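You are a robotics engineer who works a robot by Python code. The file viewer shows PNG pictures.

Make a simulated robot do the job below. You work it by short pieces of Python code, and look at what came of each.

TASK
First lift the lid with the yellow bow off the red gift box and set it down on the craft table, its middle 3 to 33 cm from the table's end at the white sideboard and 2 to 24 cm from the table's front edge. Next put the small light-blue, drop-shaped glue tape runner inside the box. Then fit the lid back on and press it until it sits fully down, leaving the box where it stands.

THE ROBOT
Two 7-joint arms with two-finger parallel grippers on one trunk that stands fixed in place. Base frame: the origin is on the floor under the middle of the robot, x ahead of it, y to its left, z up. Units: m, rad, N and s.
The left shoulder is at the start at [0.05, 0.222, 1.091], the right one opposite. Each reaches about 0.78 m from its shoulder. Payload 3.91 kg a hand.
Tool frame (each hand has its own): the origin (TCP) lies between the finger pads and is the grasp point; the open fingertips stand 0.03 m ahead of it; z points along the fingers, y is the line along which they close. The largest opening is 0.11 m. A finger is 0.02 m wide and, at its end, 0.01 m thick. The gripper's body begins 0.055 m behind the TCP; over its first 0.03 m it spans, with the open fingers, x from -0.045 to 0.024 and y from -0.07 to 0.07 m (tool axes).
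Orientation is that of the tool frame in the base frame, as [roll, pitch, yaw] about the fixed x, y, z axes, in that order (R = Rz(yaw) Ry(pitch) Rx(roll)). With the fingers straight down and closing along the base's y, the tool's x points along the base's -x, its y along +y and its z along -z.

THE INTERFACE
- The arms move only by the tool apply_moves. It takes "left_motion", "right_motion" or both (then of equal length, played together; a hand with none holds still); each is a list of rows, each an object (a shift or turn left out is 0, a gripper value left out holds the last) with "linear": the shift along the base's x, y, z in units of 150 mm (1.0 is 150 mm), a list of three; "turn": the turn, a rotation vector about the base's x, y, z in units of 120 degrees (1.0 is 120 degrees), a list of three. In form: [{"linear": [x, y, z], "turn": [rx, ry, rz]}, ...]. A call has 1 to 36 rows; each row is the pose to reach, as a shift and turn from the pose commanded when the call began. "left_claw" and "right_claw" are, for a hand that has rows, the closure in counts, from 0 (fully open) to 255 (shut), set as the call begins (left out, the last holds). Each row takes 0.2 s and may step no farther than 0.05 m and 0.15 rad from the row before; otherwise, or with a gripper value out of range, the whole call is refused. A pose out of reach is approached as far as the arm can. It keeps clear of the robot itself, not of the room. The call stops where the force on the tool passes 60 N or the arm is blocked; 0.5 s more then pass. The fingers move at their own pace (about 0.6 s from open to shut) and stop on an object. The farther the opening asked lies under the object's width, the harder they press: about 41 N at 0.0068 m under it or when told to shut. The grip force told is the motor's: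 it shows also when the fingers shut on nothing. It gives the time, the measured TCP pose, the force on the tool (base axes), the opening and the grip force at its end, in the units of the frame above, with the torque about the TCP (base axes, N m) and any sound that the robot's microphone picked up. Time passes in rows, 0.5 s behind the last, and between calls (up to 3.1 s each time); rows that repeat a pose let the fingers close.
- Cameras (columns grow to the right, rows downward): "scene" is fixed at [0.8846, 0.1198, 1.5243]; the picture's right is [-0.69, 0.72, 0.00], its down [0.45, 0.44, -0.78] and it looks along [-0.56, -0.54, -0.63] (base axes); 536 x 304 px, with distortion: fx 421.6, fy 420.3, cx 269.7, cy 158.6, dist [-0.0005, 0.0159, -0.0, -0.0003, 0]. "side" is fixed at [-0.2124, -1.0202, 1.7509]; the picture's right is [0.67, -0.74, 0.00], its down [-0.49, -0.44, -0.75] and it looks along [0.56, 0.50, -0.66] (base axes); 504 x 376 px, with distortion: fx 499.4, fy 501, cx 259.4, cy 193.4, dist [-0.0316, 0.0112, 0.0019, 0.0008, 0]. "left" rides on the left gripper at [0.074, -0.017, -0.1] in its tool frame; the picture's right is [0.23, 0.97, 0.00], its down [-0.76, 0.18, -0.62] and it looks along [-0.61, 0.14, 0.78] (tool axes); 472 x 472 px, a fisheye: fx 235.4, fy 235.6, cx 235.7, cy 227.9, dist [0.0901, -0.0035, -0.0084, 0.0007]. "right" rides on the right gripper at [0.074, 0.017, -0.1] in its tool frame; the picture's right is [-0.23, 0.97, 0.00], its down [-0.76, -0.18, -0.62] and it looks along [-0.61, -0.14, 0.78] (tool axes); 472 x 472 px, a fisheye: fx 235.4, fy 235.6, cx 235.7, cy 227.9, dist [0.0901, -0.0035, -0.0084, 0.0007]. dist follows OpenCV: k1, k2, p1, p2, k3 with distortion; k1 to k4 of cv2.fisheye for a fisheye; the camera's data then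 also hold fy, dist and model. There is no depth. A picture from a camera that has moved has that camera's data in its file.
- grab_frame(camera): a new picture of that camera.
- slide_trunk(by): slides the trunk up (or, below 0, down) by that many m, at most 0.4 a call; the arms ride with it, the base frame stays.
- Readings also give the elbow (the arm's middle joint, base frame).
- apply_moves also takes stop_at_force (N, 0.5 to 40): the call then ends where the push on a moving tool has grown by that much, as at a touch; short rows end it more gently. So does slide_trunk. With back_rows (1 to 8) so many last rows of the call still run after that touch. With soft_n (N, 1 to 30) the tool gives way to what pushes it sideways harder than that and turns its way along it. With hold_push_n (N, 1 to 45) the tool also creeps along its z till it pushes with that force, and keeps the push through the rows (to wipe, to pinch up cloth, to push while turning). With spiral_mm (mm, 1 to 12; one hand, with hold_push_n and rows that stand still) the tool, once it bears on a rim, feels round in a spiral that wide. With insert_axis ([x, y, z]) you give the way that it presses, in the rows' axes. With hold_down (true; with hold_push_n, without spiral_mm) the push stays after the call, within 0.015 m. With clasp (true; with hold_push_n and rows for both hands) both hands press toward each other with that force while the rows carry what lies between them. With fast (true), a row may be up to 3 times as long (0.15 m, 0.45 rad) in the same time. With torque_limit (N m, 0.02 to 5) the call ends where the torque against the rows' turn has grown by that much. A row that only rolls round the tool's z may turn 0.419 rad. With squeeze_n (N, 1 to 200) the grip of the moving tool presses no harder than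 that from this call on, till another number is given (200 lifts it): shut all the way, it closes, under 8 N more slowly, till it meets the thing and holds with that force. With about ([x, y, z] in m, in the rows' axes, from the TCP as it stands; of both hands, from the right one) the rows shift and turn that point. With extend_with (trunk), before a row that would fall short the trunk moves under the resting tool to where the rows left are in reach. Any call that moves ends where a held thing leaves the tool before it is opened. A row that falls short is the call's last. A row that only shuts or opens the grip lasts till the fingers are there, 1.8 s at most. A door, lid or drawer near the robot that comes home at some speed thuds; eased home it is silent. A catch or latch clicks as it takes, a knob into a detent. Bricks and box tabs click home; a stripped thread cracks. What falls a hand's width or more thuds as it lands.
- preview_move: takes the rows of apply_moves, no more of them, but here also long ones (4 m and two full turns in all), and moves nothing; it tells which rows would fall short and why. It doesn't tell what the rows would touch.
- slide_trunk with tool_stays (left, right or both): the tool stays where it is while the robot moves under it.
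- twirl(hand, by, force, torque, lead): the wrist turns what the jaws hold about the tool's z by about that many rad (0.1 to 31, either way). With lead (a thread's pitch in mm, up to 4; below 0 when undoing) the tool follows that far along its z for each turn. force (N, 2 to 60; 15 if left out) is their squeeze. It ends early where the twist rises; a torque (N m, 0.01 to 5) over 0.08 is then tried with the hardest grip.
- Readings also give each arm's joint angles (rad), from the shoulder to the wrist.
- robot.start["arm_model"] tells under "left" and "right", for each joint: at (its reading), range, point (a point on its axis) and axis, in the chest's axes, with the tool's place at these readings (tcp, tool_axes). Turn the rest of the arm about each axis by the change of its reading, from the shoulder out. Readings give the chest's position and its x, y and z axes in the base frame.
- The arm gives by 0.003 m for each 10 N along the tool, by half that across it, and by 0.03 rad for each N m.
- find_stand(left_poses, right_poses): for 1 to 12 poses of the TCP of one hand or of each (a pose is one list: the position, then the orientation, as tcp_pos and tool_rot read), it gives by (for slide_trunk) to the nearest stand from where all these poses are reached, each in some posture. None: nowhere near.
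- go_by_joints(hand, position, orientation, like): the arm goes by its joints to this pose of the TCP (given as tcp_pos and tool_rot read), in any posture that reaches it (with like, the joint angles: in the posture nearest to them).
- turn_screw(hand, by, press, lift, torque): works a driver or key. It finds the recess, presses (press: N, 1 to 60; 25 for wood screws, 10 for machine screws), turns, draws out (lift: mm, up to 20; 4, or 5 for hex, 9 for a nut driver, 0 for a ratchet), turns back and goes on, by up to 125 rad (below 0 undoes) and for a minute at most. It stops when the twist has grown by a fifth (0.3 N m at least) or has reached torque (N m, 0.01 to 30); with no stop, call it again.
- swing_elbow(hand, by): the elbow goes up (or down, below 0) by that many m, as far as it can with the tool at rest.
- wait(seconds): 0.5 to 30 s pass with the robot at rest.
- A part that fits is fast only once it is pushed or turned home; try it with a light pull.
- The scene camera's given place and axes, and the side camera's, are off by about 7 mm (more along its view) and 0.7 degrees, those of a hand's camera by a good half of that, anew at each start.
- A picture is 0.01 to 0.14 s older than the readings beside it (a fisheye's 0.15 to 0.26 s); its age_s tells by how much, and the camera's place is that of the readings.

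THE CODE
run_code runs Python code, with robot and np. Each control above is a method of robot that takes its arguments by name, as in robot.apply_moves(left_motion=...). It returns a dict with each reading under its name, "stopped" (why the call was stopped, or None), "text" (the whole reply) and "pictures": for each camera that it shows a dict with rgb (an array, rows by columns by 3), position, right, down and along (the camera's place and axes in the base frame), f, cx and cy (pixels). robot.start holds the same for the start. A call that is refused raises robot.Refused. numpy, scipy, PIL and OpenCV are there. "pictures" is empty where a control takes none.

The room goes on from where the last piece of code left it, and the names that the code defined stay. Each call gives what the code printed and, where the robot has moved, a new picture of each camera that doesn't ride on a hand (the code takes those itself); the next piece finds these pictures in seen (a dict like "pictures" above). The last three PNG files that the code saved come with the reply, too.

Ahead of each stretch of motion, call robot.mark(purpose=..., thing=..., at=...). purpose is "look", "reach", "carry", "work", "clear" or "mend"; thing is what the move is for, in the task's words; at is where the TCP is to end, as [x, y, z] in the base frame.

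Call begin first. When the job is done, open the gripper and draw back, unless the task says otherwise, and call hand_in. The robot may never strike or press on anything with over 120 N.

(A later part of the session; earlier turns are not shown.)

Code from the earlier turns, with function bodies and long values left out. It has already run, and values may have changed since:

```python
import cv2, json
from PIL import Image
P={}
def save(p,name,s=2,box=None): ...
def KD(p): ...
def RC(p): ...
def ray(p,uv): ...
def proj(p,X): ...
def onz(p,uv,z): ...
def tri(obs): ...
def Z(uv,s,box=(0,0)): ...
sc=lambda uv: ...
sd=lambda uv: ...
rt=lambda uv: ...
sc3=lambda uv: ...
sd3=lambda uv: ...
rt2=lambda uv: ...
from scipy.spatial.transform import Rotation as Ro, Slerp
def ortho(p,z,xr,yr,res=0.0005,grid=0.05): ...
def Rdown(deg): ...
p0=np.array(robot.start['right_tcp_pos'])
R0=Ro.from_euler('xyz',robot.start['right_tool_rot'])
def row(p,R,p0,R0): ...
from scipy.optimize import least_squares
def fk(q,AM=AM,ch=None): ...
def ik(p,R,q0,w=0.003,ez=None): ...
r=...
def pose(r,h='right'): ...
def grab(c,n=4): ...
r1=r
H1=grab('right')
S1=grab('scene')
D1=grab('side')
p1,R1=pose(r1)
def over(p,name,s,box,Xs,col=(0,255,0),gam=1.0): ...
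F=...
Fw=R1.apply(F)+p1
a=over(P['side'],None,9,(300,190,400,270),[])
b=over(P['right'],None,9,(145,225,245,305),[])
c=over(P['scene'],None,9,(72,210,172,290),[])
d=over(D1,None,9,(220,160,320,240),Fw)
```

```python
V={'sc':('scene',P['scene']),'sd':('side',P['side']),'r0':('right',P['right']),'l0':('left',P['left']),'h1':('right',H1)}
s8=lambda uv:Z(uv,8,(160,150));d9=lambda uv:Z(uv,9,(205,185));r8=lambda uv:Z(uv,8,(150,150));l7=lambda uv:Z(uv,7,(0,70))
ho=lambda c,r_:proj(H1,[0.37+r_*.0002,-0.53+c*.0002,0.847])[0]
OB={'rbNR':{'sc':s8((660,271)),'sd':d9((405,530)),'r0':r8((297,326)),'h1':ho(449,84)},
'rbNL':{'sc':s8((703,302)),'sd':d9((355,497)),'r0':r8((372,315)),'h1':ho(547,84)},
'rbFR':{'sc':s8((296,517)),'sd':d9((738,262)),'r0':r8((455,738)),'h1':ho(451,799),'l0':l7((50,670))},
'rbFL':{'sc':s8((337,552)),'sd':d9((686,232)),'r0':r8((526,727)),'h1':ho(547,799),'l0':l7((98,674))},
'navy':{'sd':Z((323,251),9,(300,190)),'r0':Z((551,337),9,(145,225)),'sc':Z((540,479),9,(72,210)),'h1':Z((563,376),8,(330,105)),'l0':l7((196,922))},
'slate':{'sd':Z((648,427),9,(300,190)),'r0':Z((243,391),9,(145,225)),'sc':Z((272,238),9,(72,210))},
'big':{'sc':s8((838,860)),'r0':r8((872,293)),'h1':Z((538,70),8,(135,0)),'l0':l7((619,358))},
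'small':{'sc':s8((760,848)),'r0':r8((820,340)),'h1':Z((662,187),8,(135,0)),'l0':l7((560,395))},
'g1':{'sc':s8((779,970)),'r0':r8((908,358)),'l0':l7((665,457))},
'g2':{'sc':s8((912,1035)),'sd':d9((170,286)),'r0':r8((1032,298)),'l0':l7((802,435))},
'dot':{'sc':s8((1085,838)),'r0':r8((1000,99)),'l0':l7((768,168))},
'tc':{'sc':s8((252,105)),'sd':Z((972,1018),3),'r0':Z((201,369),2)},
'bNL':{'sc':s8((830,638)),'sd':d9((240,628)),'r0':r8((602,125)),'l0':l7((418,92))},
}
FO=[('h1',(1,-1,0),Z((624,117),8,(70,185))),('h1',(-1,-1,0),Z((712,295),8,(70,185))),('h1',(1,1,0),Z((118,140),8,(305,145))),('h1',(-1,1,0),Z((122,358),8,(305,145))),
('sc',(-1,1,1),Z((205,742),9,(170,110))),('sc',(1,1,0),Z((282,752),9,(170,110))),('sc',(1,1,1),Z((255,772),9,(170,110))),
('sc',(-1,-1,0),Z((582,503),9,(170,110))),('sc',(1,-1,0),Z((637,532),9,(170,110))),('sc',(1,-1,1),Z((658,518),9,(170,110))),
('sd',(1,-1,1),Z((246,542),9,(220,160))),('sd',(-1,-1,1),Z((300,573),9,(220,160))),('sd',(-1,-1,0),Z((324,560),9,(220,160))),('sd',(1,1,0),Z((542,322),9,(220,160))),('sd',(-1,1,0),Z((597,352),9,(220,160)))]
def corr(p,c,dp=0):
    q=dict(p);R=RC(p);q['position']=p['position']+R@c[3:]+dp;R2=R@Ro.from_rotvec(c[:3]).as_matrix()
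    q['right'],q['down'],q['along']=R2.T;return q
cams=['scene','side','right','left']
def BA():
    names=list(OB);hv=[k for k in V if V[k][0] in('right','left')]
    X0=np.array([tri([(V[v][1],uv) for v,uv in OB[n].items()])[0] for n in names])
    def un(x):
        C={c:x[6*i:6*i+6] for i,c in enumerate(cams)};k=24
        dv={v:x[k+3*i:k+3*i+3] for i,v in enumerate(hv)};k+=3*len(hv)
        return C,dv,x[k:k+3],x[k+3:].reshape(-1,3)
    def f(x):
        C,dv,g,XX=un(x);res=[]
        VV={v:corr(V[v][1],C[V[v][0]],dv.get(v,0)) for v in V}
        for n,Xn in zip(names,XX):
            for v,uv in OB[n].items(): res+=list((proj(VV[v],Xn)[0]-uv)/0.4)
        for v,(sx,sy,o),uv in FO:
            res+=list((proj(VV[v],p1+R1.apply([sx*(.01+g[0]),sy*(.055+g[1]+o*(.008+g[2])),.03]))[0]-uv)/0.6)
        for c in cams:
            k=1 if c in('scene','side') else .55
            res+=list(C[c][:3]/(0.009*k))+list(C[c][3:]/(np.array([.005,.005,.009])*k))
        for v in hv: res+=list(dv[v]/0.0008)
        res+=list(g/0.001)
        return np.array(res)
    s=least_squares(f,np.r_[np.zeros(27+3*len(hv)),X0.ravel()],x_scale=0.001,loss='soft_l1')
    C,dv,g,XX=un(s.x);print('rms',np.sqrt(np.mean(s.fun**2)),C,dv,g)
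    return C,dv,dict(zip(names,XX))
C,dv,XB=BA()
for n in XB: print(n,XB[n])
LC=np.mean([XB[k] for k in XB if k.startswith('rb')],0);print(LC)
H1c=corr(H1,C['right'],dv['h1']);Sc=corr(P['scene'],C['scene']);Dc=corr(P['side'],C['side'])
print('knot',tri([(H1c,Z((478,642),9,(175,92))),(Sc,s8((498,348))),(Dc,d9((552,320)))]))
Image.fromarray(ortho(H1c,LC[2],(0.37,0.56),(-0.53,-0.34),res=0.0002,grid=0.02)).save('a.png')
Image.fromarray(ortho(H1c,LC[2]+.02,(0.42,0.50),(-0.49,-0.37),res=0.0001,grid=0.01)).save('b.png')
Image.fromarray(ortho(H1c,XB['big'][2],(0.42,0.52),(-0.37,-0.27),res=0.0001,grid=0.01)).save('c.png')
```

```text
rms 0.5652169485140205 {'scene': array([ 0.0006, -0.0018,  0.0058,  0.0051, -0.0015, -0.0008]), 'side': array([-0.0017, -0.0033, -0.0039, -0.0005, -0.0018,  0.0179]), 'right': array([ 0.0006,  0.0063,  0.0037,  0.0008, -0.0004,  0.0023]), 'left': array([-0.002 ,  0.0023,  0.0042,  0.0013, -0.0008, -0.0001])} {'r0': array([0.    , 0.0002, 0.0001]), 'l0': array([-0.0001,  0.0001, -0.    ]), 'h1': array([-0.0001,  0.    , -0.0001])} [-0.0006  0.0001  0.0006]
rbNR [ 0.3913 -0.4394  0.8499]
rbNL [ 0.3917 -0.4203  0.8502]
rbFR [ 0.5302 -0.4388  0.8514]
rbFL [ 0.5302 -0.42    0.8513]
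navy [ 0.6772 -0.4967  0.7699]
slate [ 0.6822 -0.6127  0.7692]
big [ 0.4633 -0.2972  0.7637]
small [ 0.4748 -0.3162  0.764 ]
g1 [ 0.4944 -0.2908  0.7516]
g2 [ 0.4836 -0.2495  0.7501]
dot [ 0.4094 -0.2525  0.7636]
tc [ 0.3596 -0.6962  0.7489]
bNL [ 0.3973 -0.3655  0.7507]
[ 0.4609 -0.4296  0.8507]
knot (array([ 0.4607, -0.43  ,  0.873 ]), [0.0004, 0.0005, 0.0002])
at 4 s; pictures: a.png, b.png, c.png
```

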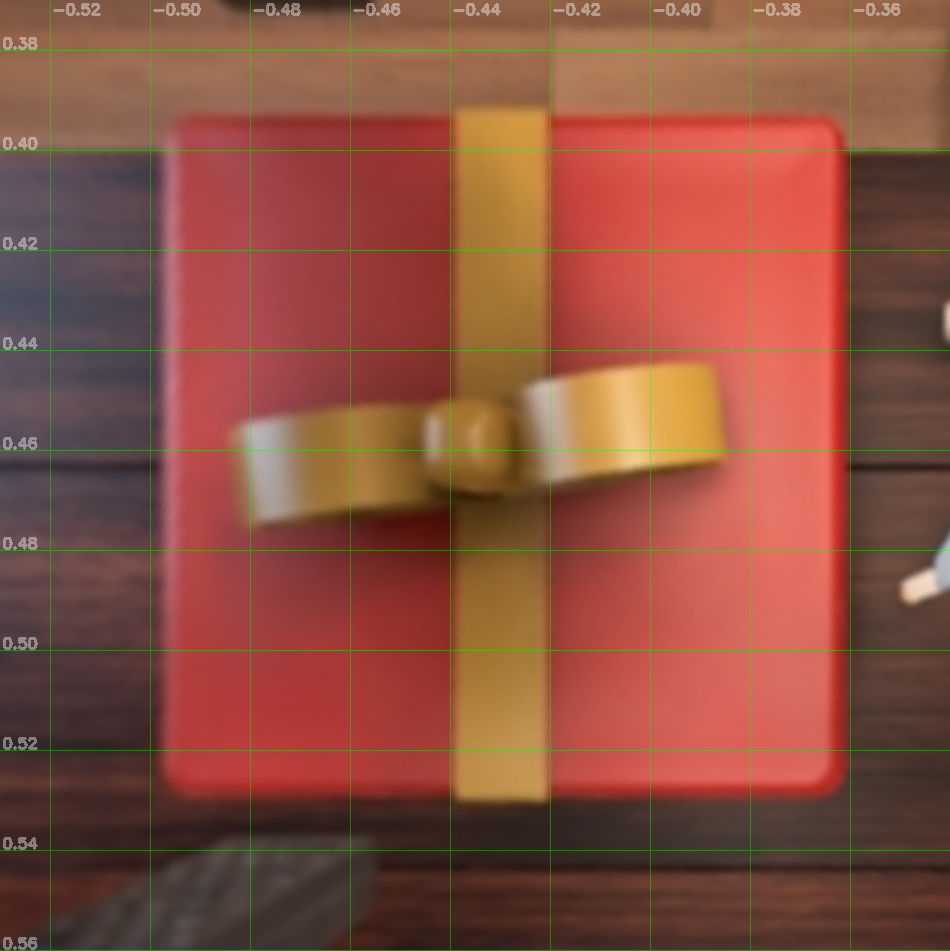

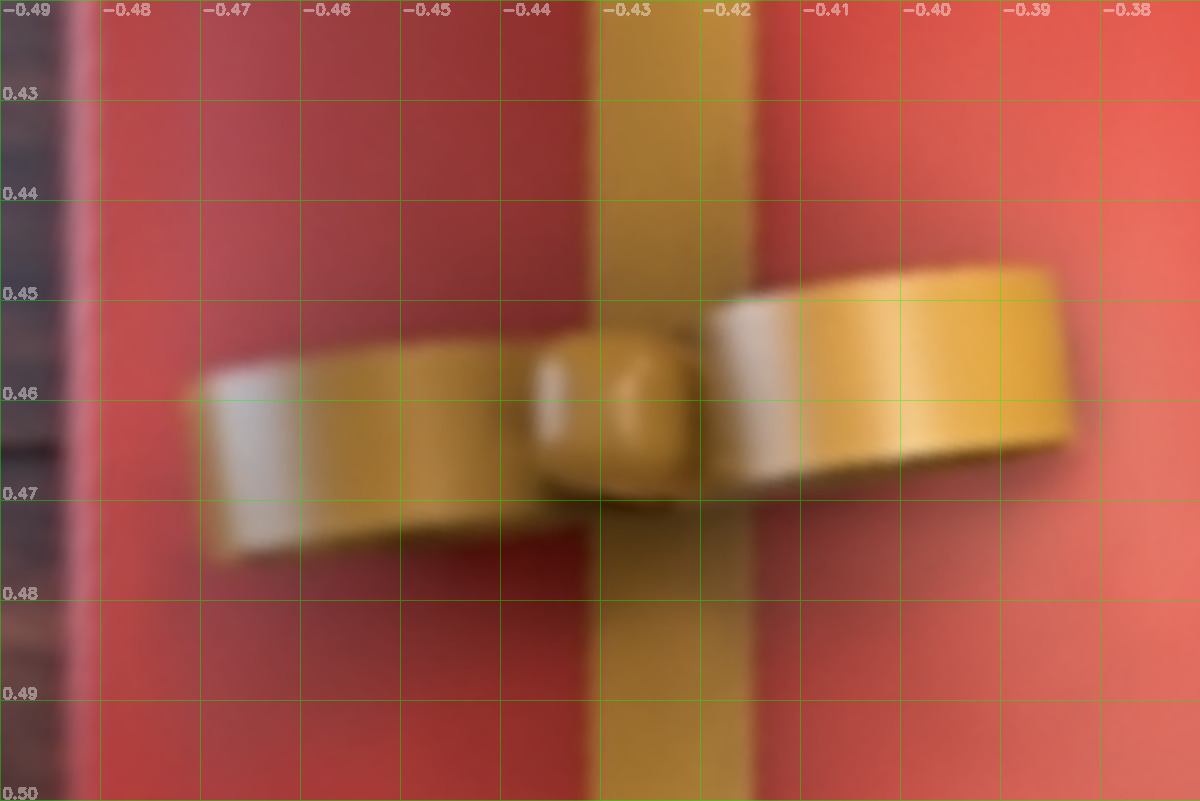

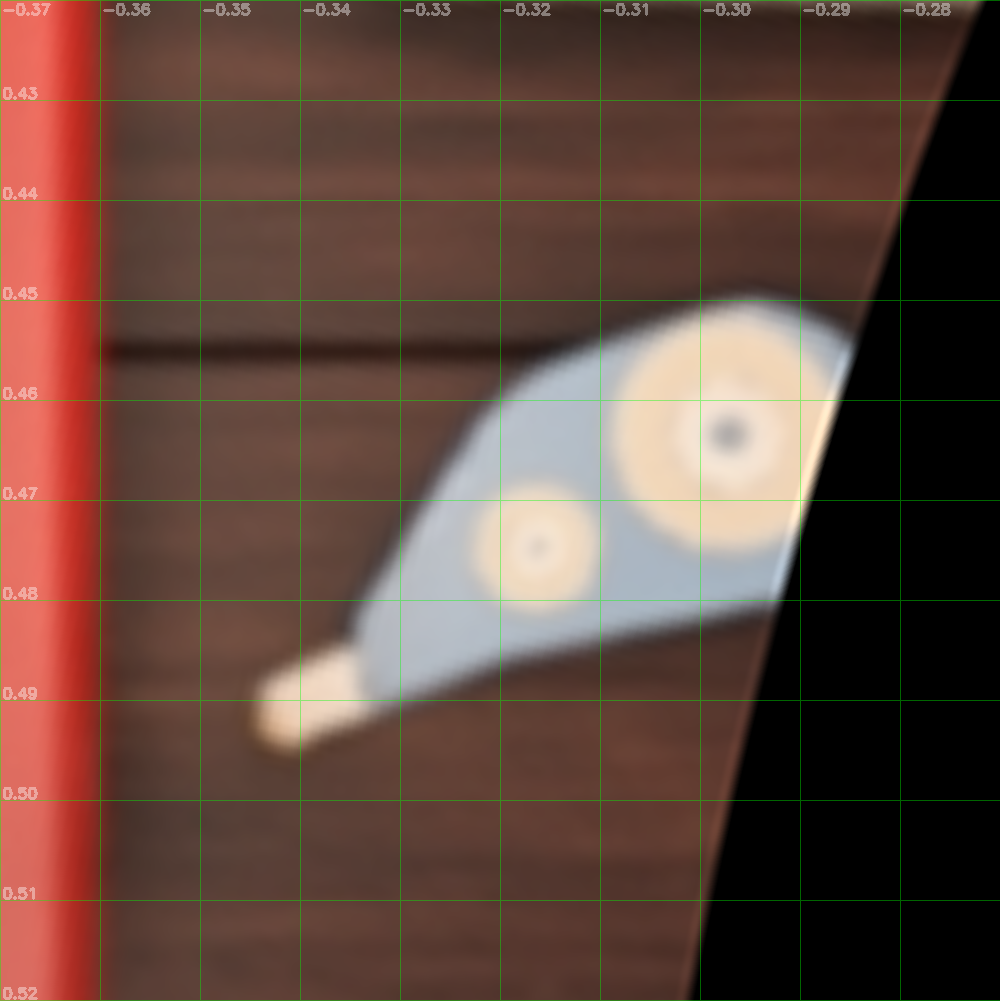

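```python
from scipy.ndimage import gaussian_filter1d
cmd=[np.array([0.463,-0.434,0.945]),Rdown(90)]
def claw(w): return int(round(255*(1-w/0.11)))
def plan(wps,v=0.16,rnd=0.012,hold=0,n=None,wmax=0.55):
    ps=[cmd[0]]+[np.array(w[0],float) for w in wps];Rs=[cmd[1]]+[w[1] for w in wps]
    rv=np.array([(R*cmd[1].inv()).as_rotvec() for R in Rs]);A=np.c_[np.array(ps),rv]
    seg=np.maximum(np.maximum(np.linalg.norm(np.diff(A[:,:3],axis=0),axis=1),np.linalg.norm(np.diff(rv,axis=0),axis=1)*v/wmax),1e-5)
    s=np.r_[0,np.cumsum(seg)];N=600;ss=np.linspace(0,s[-1],N)
    B=np.array([np.interp(ss,s,A[:,i]) for i in range(6)]).T
    if len(wps)>1 and rnd>0:
        Bp=np.r_[2*B[0]-B[:0:-1],B,2*B[-1]-B[-2::-1]]
        B=gaussian_filter1d(Bp,min(rnd/(s[-1]/N),N/5),axis=0)[N-1:2*N-1]
    if n is None: n=max(2,int(np.ceil(s[-1]/(v*0.2)))+3)
    w=np.minimum(1,np.minimum((np.arange(n)+1)/3.,(n-np.arange(n))/4.));u=np.cumsum(w)/w.sum()
    Q=np.array([np.interp(u*s[-1],ss,B[:,i]) for i in range(6)]).T;Q[-1]=A[-1]
    Q=np.r_[Q,np.repeat(Q[-1:],hold,0)]
    return Q,[{'linear':((q[:3]-cmd[0])/0.15).tolist(),'turn':(q[3:]/np.radians(120)).tolist()} for q in Q]
def show(r):
    print('\n'.join(l for l in r['text'].split('\n') if not l.startswith(('left_','chest axes','trunk','right_elbow'))));print('stopped:',r['stopped'])
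def move(wps,v=0.16,rnd=0.012,hold=0,n=None,grip=None,**kw):
    Q,rows=plan(wps,v,rnd,hold,n)
    if grip is not None: kw['right_claw']=grip
    r=robot.apply_moves(right_motion=rows,**kw)
    if r['stopped'] or 'hold_push_n' in kw or 'soft_n' in kw:
        cmd[0]=pose(r)[0];cmd[1]=wps[-1][1]
    else: cmd[0]=np.array(wps[-1][0],float);cmd[1]=wps[-1][1]
    show(r);return r
def hand(n=3): return corr(grab('right',n),C['right'])
RG=Rdown(93);G=np.array([0.461,-0.4297,0.8835])
robot.mark(purpose='reach',thing='lid with the yellow bow',at=G.tolist())
r=move([(G+[0,0,.028],RG),(G,RG)],v=0.08,grip=claw(0.045))
H2=hand();save(H2,'a.png',2)
fz=np.linalg.norm(r['right_wrist_force'])
if fz<3 and np.linalg.norm(pose(r)[0]-G)<0.0025:
    r=move([(G,RG)],n=1,hold=3,grip=255,squeeze_n=30)
    r3=r;H3=hand();save(H3,'b.png',2)
    Image.fromarray(np.hstack([ortho(h,0.8505,(0.37,0.56),(-0.53,-0.34),res=0.00022,grid=0.02) for h in(H2,H3)])).save('c.png')
```

```text
t: 5.4
right_tcp_pos: [0.462, -0.431, 0.8836]
right_tool_rot: [3.139, 0.002, 1.627]
right_wrist_force: [-0.7, -0.3, 0.3]
right_wrist_torque: [0.04, 0.03, -0.02]
right_grip_width: 0.0446
right_gripper_force: 0.1
right_joint angles: [1.421, 1.187, -1.429, 1.473, -1.628, 1.567, -1.344]
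right joints allow a turn about the tool's z of: [4.363, -1.571]
chest position: [-0.0, -0.0016, 1.0923]
stopped: None
t: 7.2
right_tcp_pos: [0.4621, -0.4307, 0.8837]
right_tool_rot: [3.141, 0.002, 1.627]
right_wrist_force: [-0.6, -0.3, -0.5]
right_mean force: [0.02, 0.01, 0.13]
right_wrist_torque: [0.01, 0.04, 0.0]
right_grip_width: 0.0168
right_gripper_force: 24.4
right_joint angles: [1.421, 1.185, -1.429, 1.471, -1.628, 1.567, -1.344]
right joints allow a turn about the tool's z of: [4.363, -1.571]
chest position: [-0.0, -0.0016, 1.0923]
stopped: None
at 7 s; pictures: scene, side, a.png, b.png, c.png
```

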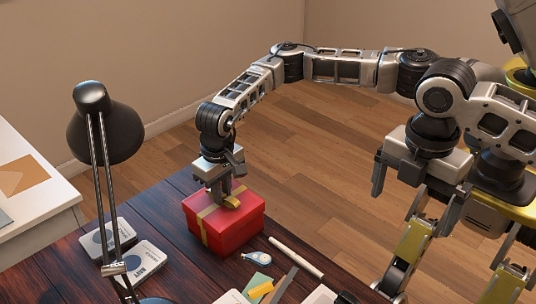

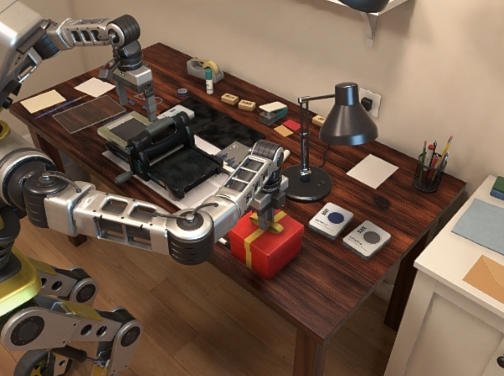

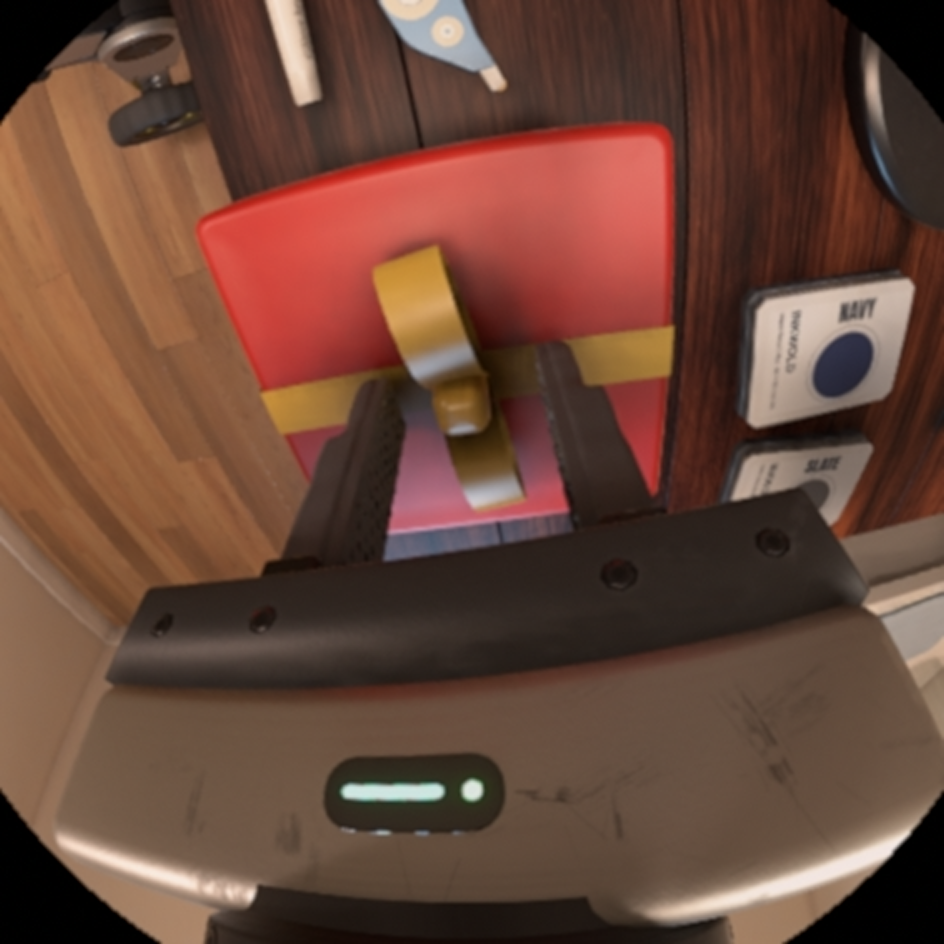

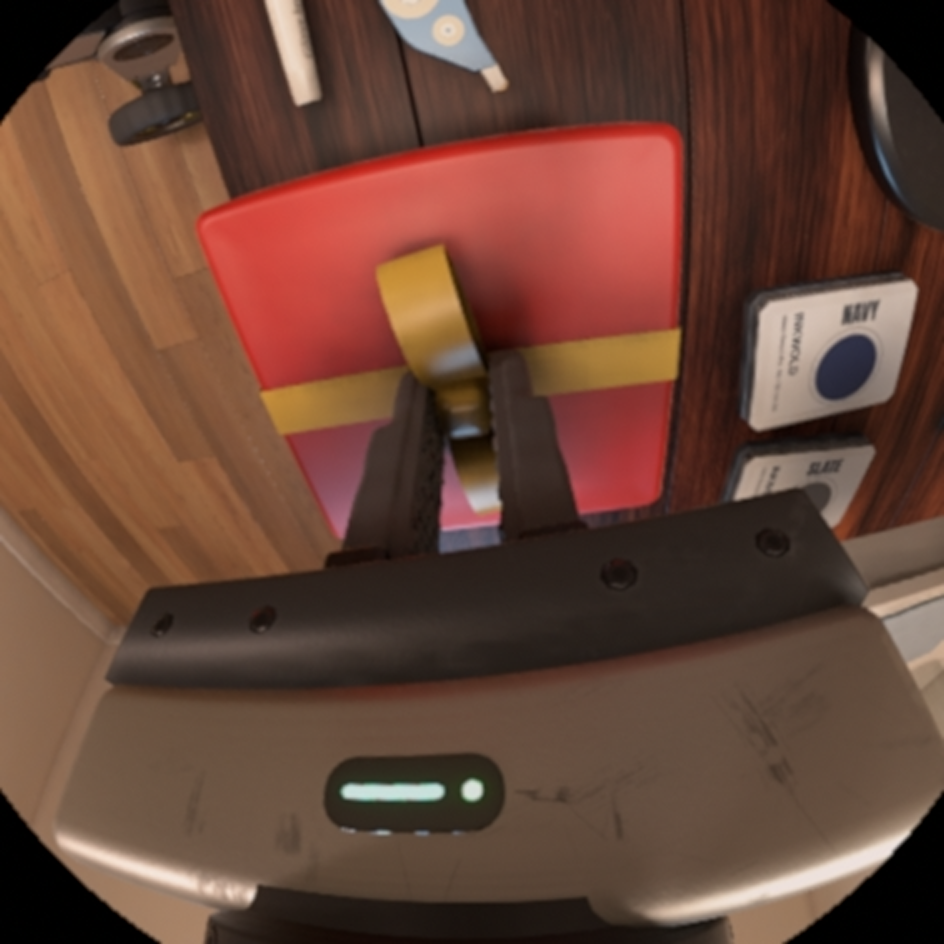

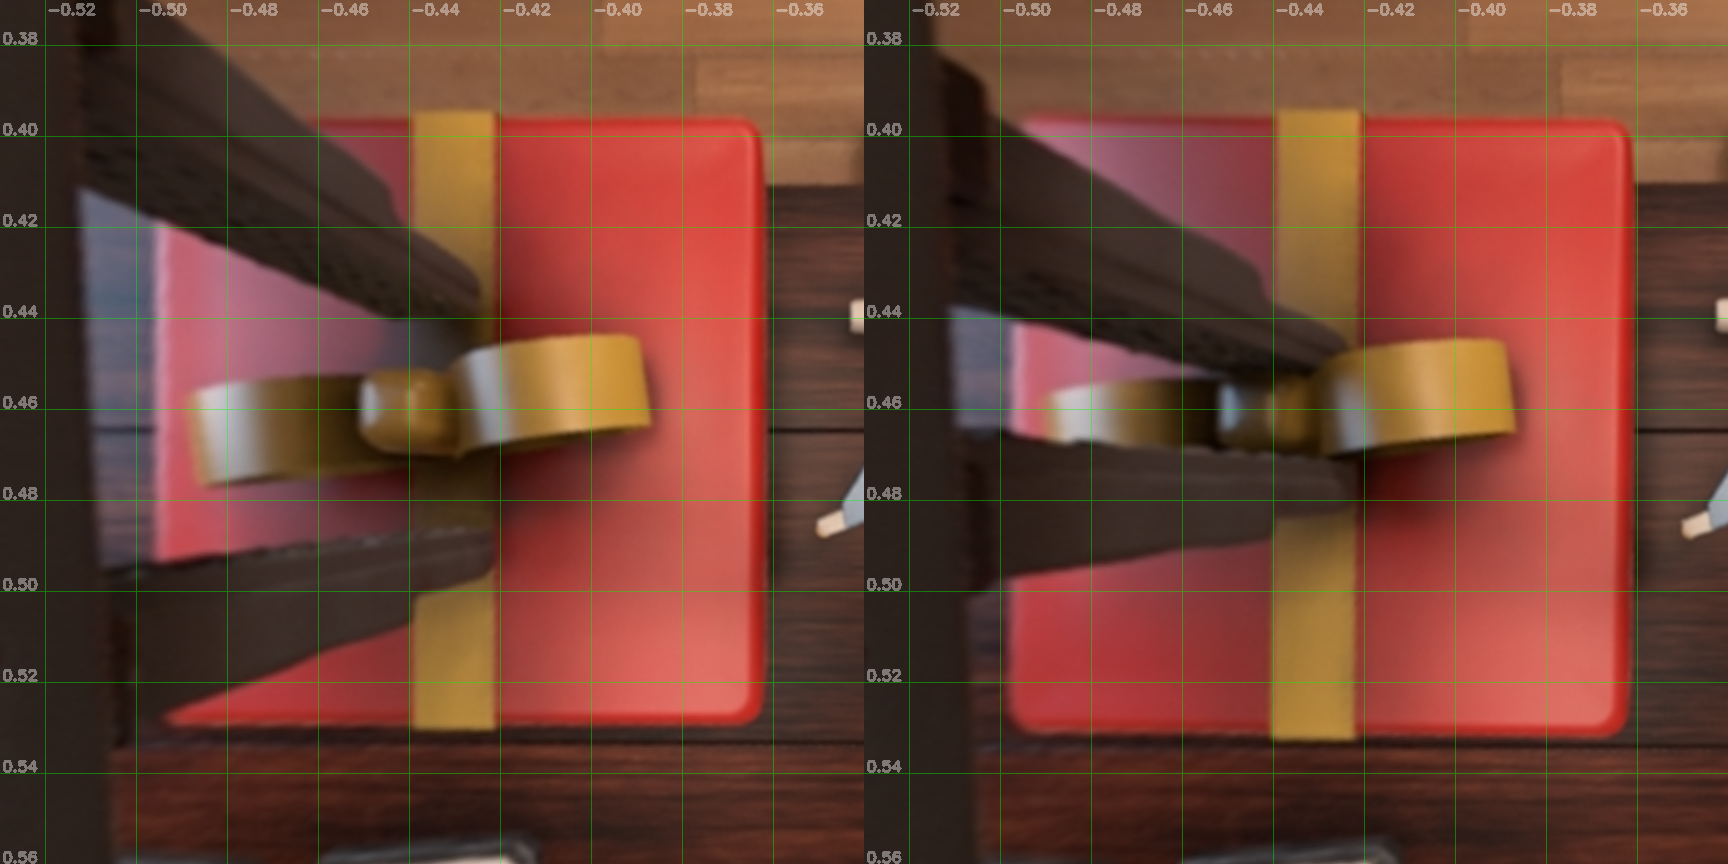

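```python
S3=corr(grab('scene'),C['scene']);D3=corr(grab('side'),C['side'])
PL=np.array([0.452,-0.598,0.812])
robot.mark(purpose='carry',thing='lid with the yellow bow',at=PL.tolist())
r=move([(G+[0,0,.014],RG)],n=6,hold=0)
H4=hand();S4=corr(grab('scene'),C['scene']);D4=corr(grab('side'),C['side'])
Image.fromarray(np.hstack([over(s,None,8,(170,150,280,270),[]) for s in(S3,S4)])).save('a.png')
Image.fromarray(np.hstack([over(s,None,8,(215,180,320,290),[]) for s in(D3,D4)])).save('b.png')
save(H4,'c.png',2)
```

```text
t: 8.7
right_tcp_pos: [0.463, -0.4291, 0.8981]
right_tool_rot: [3.141, 0.002, 1.627]
right_wrist_force: [-0.6, -0.4, -0.8]
right_wrist_torque: [0.0, 0.0, 0.03]
right_grip_width: 0.0168
right_gripper_force: 25.2
right_joint angles: [1.445, 1.187, -1.414, 1.473, -1.623, 1.606, -1.344]
right joints allow a turn about the tool's z of: [4.363, -1.571]
chest position: [-0.0, -0.0016, 1.0923]
stopped: None
at 9 s; pictures: scene, side, a.png, b.png, c.png
```

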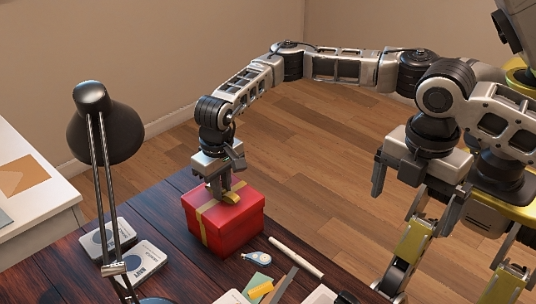

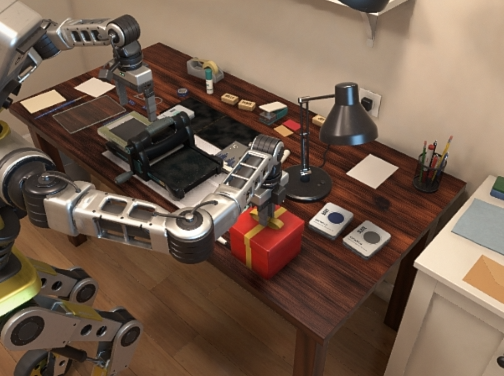

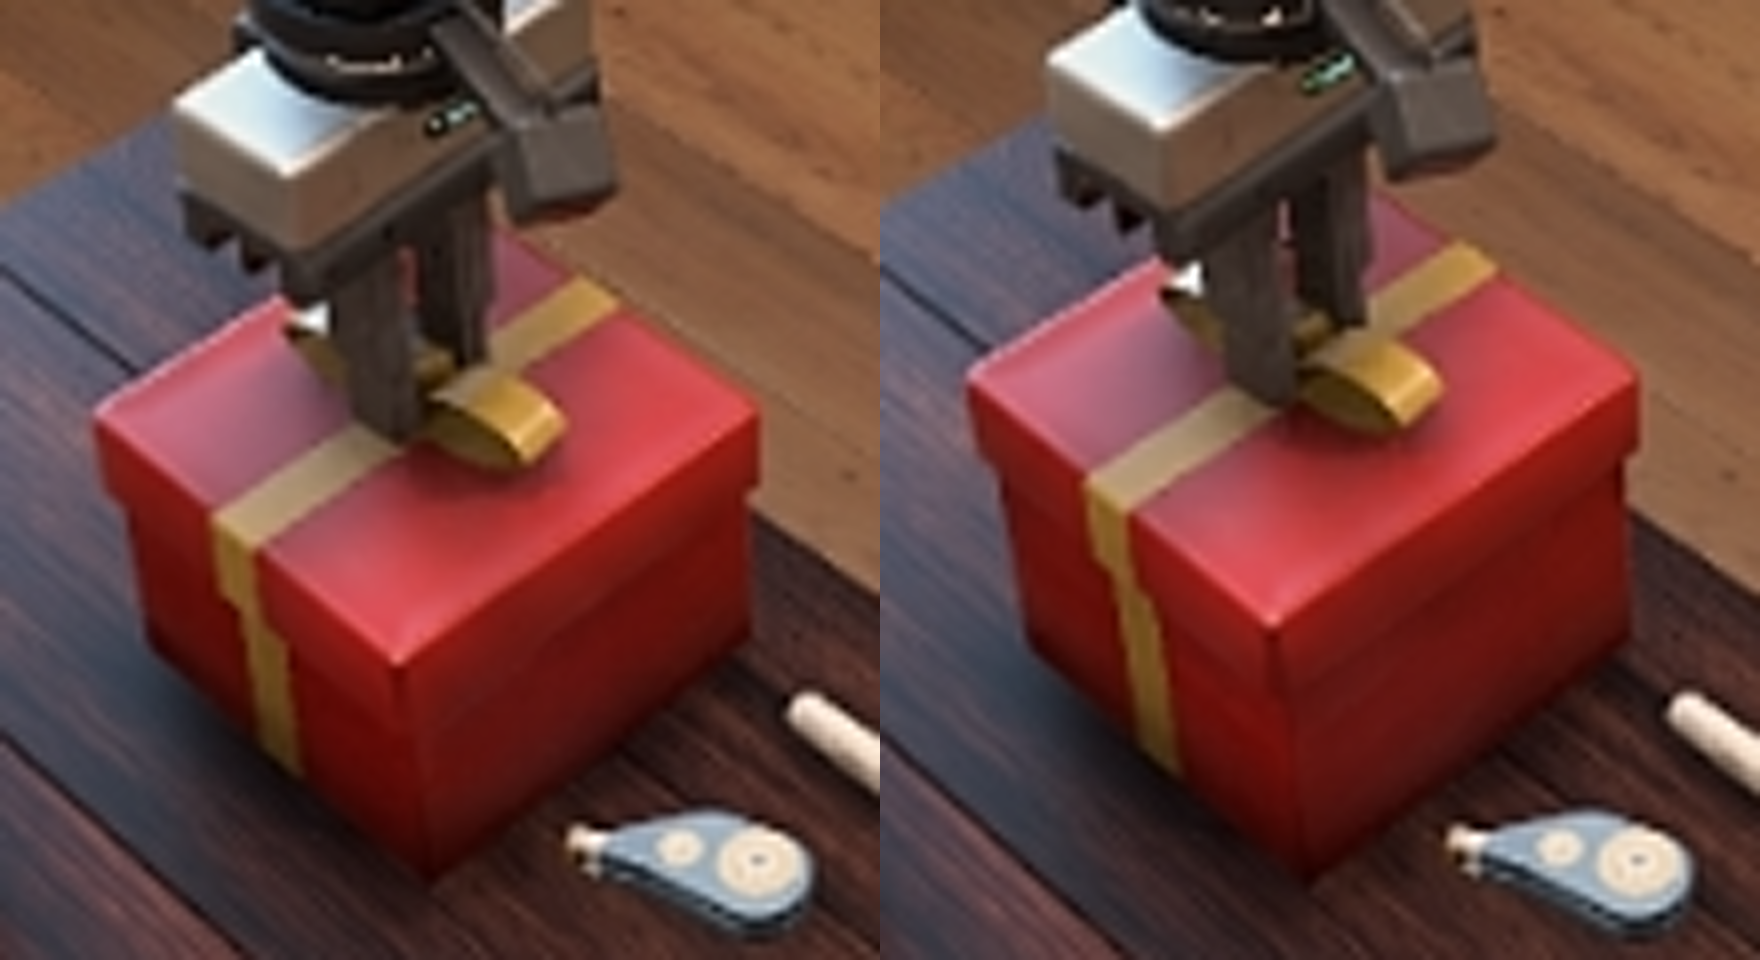

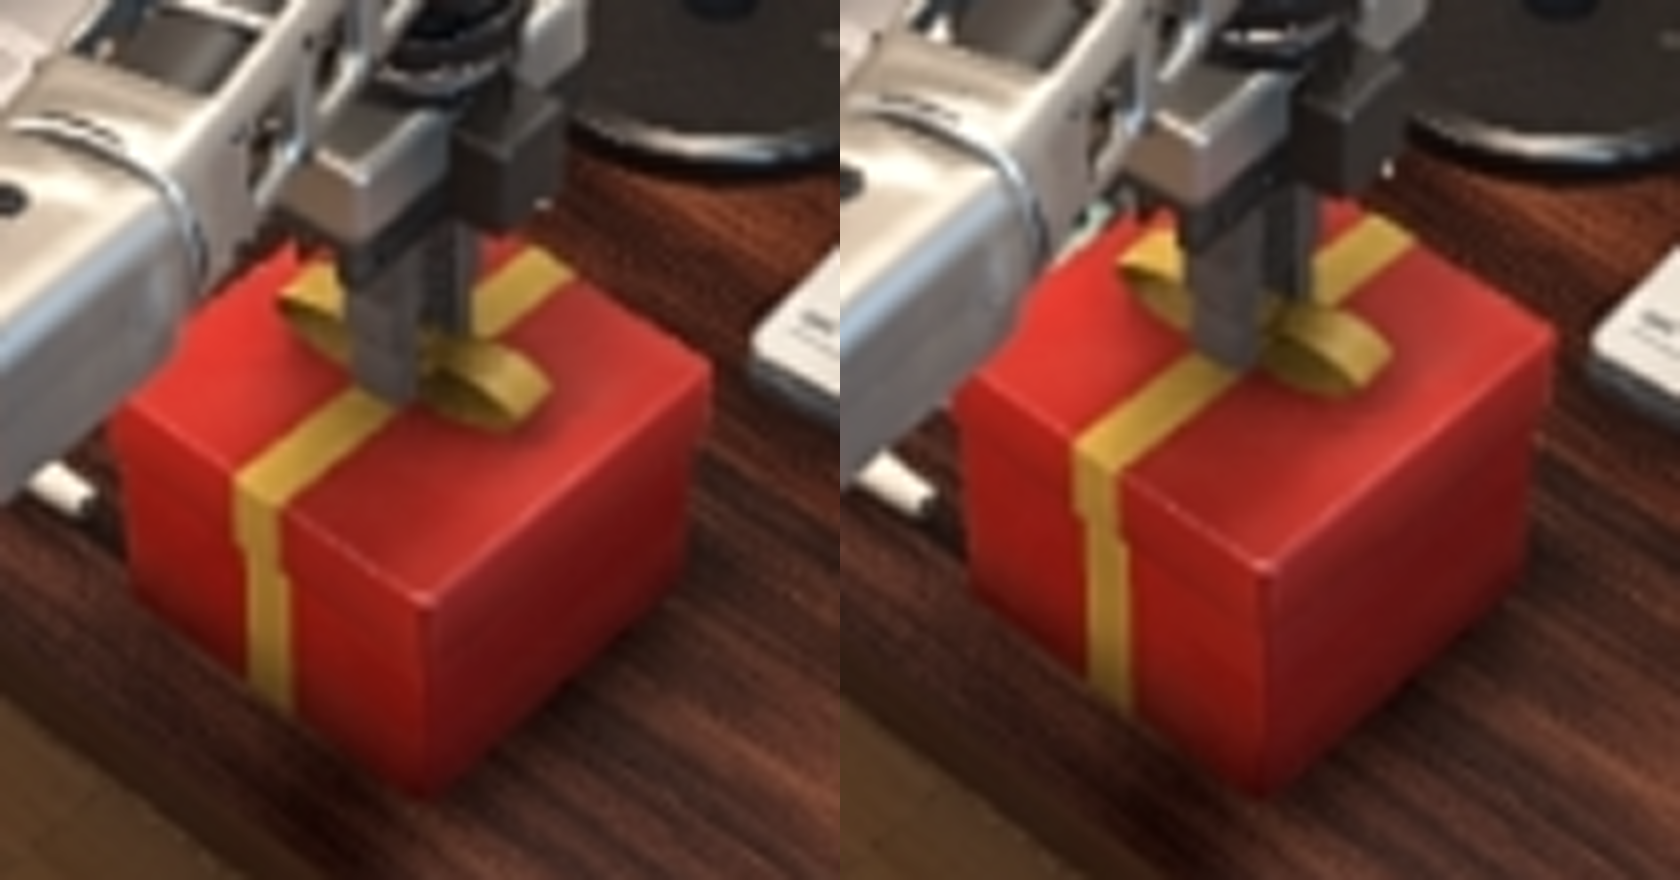

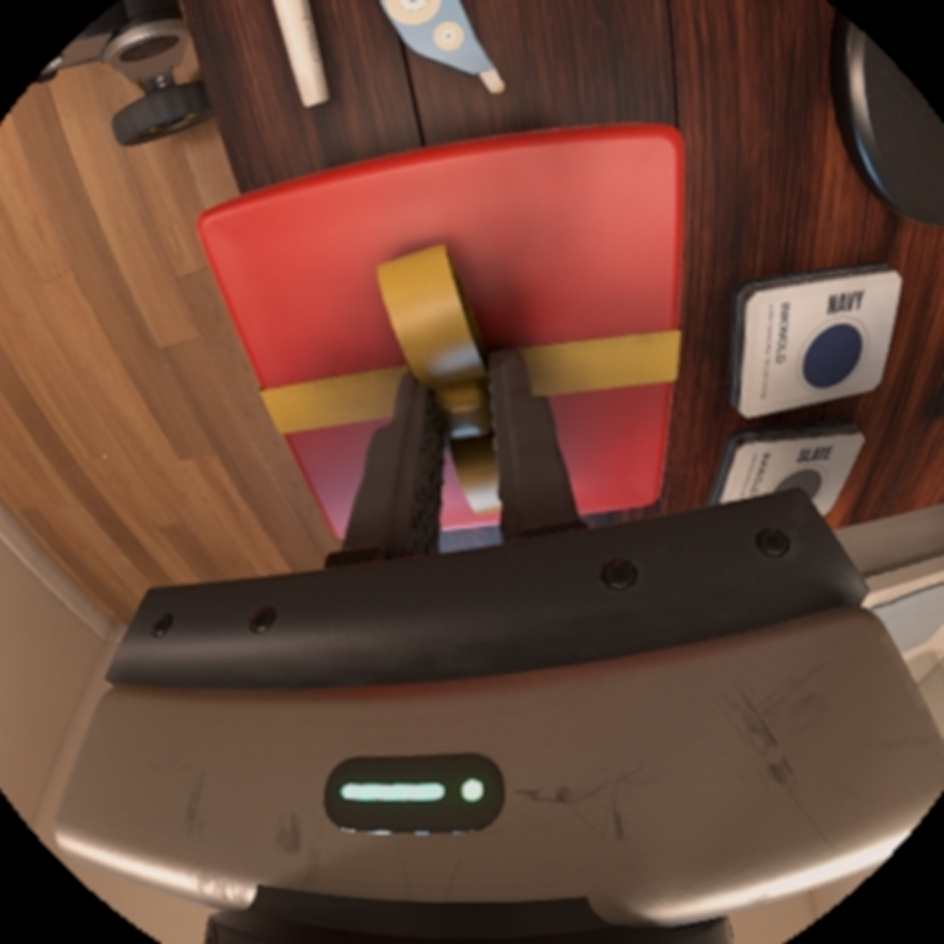

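```python
wps=[([G[0],G[1],0.944],RG),([PL[0],PL[1],0.935],RG),([PL[0],PL[1],0.822],RG)]
Q,rows=plan(wps,v=0.14)
t=robot.preview_move(right_motion=rows)['text'];print(t,len(rows))
if 'fall short' not in t or 'no row' in t.lower():
    r=move(wps,v=0.14)
    if not r['stopped']:
        r=move([([PL[0],PL[1],0.806],RG)],n=9,stop_at_force=2.5)
    r5=r;H5=hand();save(H5,'c.png',2)
    S5=corr(grab('scene'),C['scene']);D5=corr(grab('side'),C['side'])
    over(S5,'a.png',7,(130,130,290,275),[]);over(D5,'b.png',7,(215,180,380,330),[])
```

```text
every row is in reach 15
t: 12.3
right_tcp_pos: [0.4503, -0.5978, 0.8216]
right_tool_rot: [3.141, 0.002, 1.627]
right_wrist_force: [-0.3, 0.2, -0.5]
right_wrist_torque: [0.0, 0.01, -0.04]
right_grip_width: 0.0168
right_gripper_force: 23.9
right_joint angles: [1.319, 1.134, -1.461, 0.799, -1.566, 1.41, -1.967]
right joints allow a turn about the tool's z of: [4.887, -1.047]
chest position: [0.0006, 0.0001, 1.0904]
stopped: None
t: 14.1
right_tcp_pos: [0.4535, -0.5971, 0.8134]
right_tool_rot: [3.141, 0.002, 1.627]
right_wrist_force: [0.4, 0.2, 0.1]
right_wrist_torque: [0.03, 0.04, 0.04]
right_grip_width: 0.0167
right_gripper_force: 24.2
right_joint angles: [1.299, 1.121, -1.459, 0.778, -1.559, 1.393, -1.976]
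right joints allow a turn about the tool's z of: [4.887, -1.047]
chest position: [0.0006, 0.0001, 1.0903]
stopped in row 7 (right hand): the force on the tool changed by as much as was asked; the commanded pose now lies on the row's line, as far along as the tool got
stopped: stopped in row 7 (right hand): the force on the tool changed by as much as was asked; the commanded pose now lies on the row's line, as far along as the tool got
at 14 s; pictures: scene, side, c.png, a.png, b.png
```

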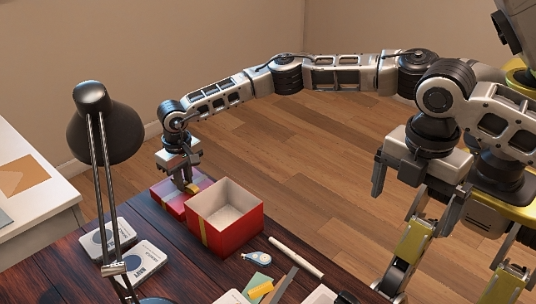

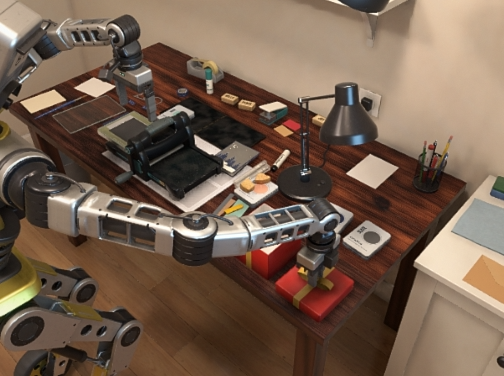

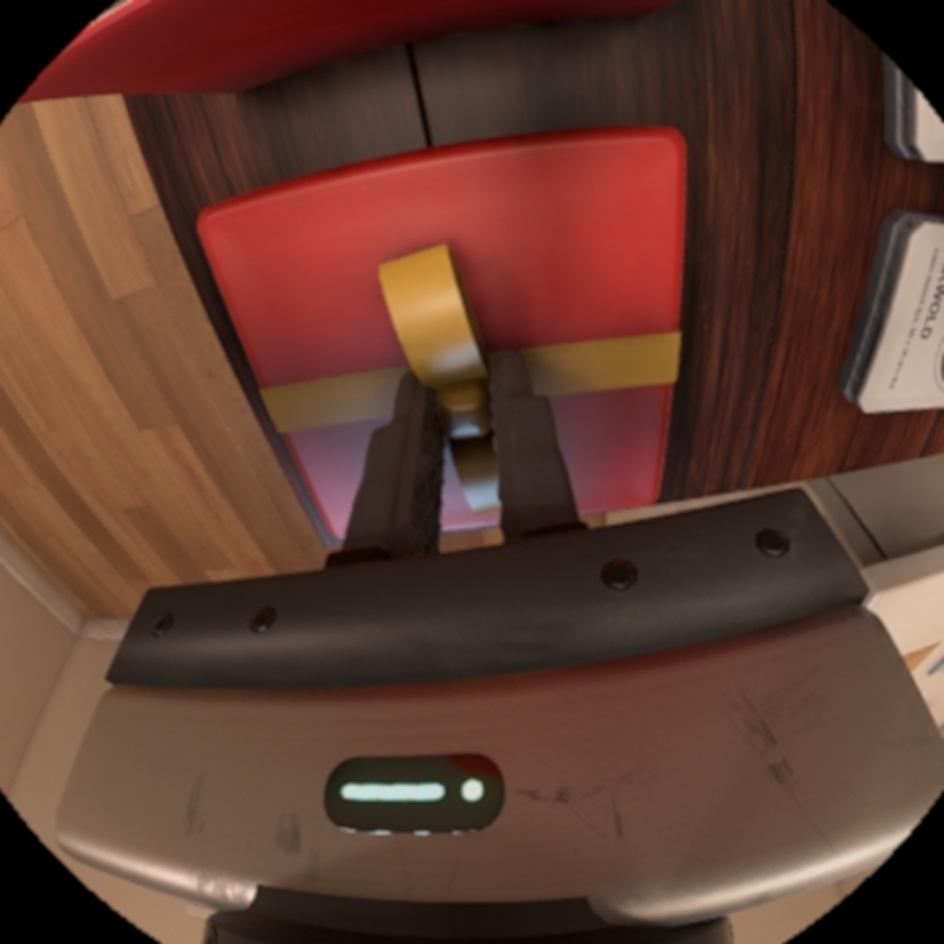

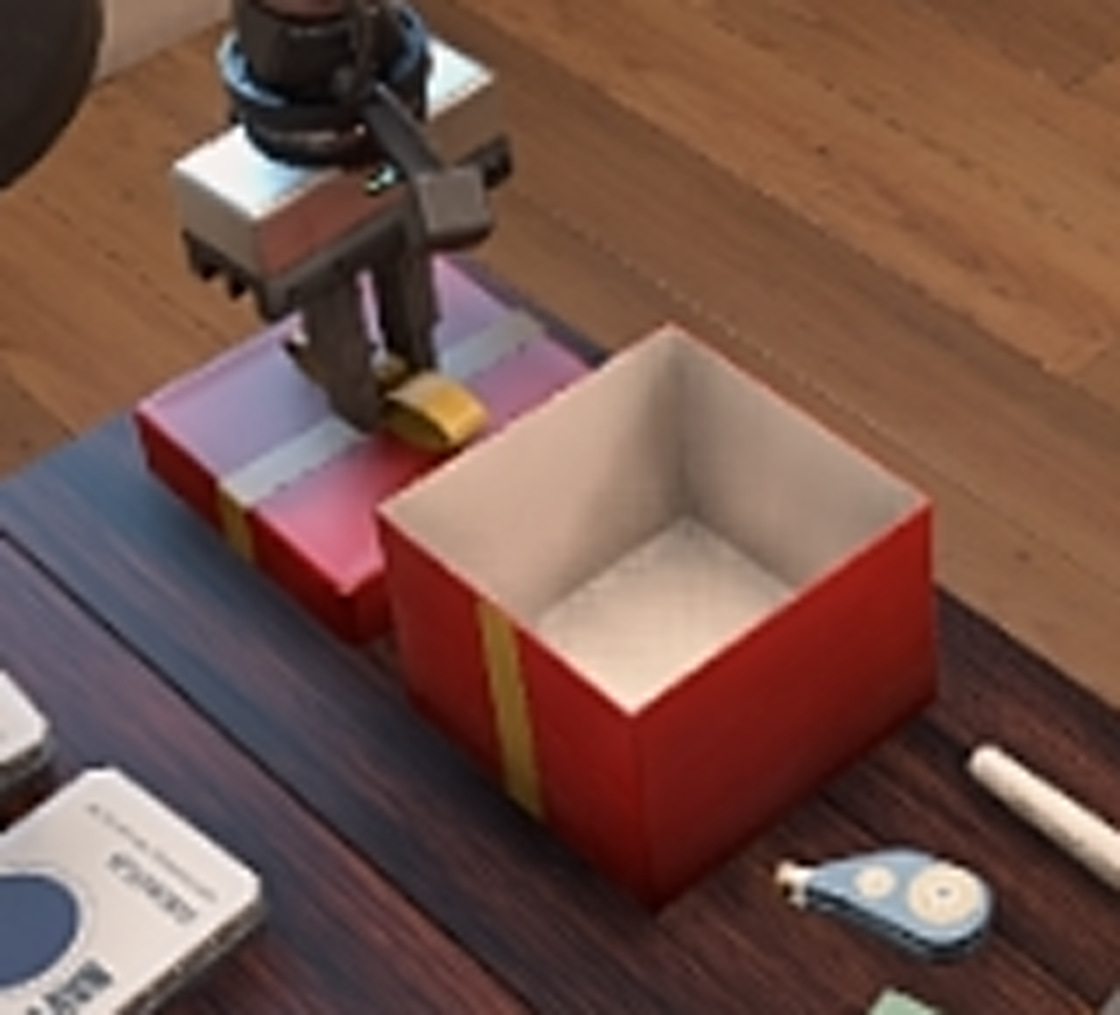

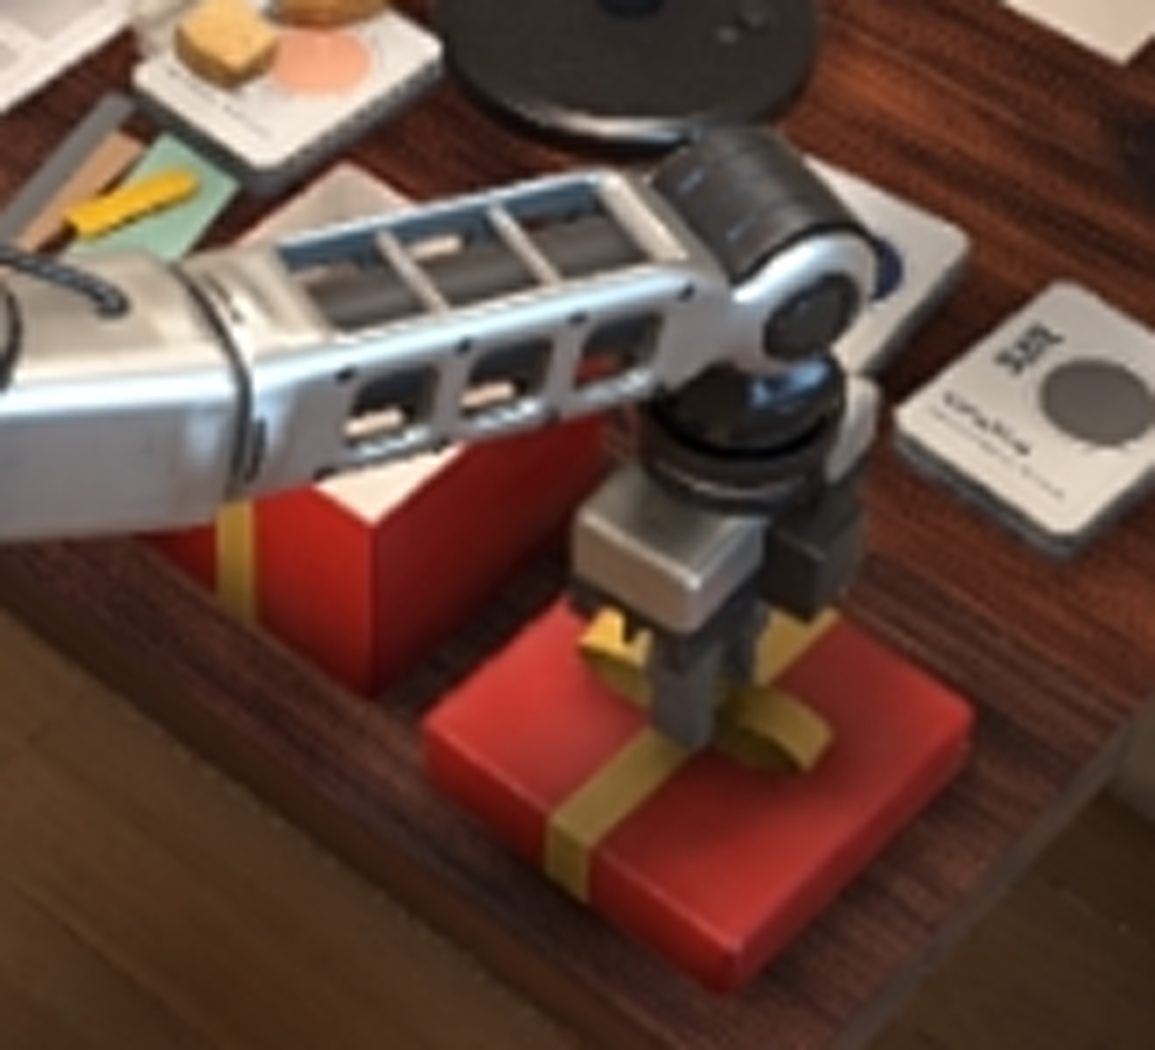

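```python
cmd[0]=np.array([PL[0],PL[1],0.8132]);PLc=cmd[0].copy()
z7=lambda uv:Z(uv,7,(130,130))
rim={k:onz(S5,z7(uv),0.848) for k,uv in dict(NR=(671,322),NL=(934,502),FL=(633,716),FR=(377,508)).items()};print(rim)
for z in(0.75,0.753,0.756,0.76): print(z,onz(S5,z7((686,514)),z))
RR=Rdown(106.5);RU=np.array([0.4678,-0.3035,0.7845])
robot.mark(purpose='clear',thing='lid with the yellow bow',at=[PL[0],PL[1],0.86])
r=move([(PLc,RG)],n=1,grip=claw(0.056))
H6=hand()
robot.mark(purpose='reach',thing='light-blue glue tape runner',at=RU.tolist())
r=move([([PL[0],PL[1],0.895],RG),([PL[0]+.002,PL[1]+.05,0.918],Rdown(95)),([RU[0],RU[1]-.01,0.915],RR),([RU[0],RU[1],0.885],RR),([RU[0],RU[1],0.835],RR)],v=0.17,rnd=0.015)
r7=r;H7=hand();save(H7,'a.png',2)
S7=corr(grab('scene'),C['scene']);D7=corr(grab('side'),C['side'])
Image.fromarray(ortho(H7,0.7637,(0.42,0.52),(-0.36,-0.26),res=0.0001,grid=0.01)).save('b.png')
Image.fromarray(np.hstack([over(S7,None,6,(135,140,305,290),[]),over(D7,None,6,(205,180,365,330),[])])).save('c.png')
```

```text
{'NR': array([ 0.3982, -0.4916,  0.848 ]), 'NL': array([ 0.3989, -0.3627,  0.848 ]), 'FL': array([ 0.5263, -0.3648,  0.848 ]), 'FR': array([ 0.5248, -0.4923,  0.848 ])}
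0.75 [ 0.3967 -0.4954  0.75  ]
0.753 [ 0.3986 -0.493   0.753 ]
0.756 [ 0.4005 -0.4906  0.756 ]
0.76 [ 0.403  -0.4874  0.76  ]
t: 14.8
right_tcp_pos: [0.4535, -0.597, 0.8134]
right_tool_rot: [3.141, 0.002, 1.627]
right_wrist_force: [-0.2, 0.4, 0.4]
right_mean force: [0.49, -0.11, -0.07]
right_wrist_torque: [0.03, 0.01, -0.04]
right_grip_width: 0.0555
right_gripper_force: 0.1
right_joint angles: [1.299, 1.121, -1.459, 0.778, -1.559, 1.393, -1.976]
right joints allow a turn about the tool's z of: [4.887, -1.047]
chest position: [0.0006, 0.0001, 1.0904]
stopped: None
t: 18.6
right_tcp_pos: [0.4685, -0.3052, 0.8339]
right_tool_rot: [3.141, -0.004, 1.858]
right_wrist_force: [-0.6, -0.8, 0.4]
right_wrist_torque: [-0.04, -0.01, -0.01]
right_grip_width: 0.0555
right_gripper_force: 0.1
right_joint angles: [1.337, 0.988, -1.473, 1.627, -1.702, 1.48, -1.22]
right joints allow a turn about the tool's z of: [4.189, -1.745]
chest position: [0.0004, -0.0004, 1.0924]
stopped: None
at 19 s; pictures: scene, side, a.png, b.png, c.png
```

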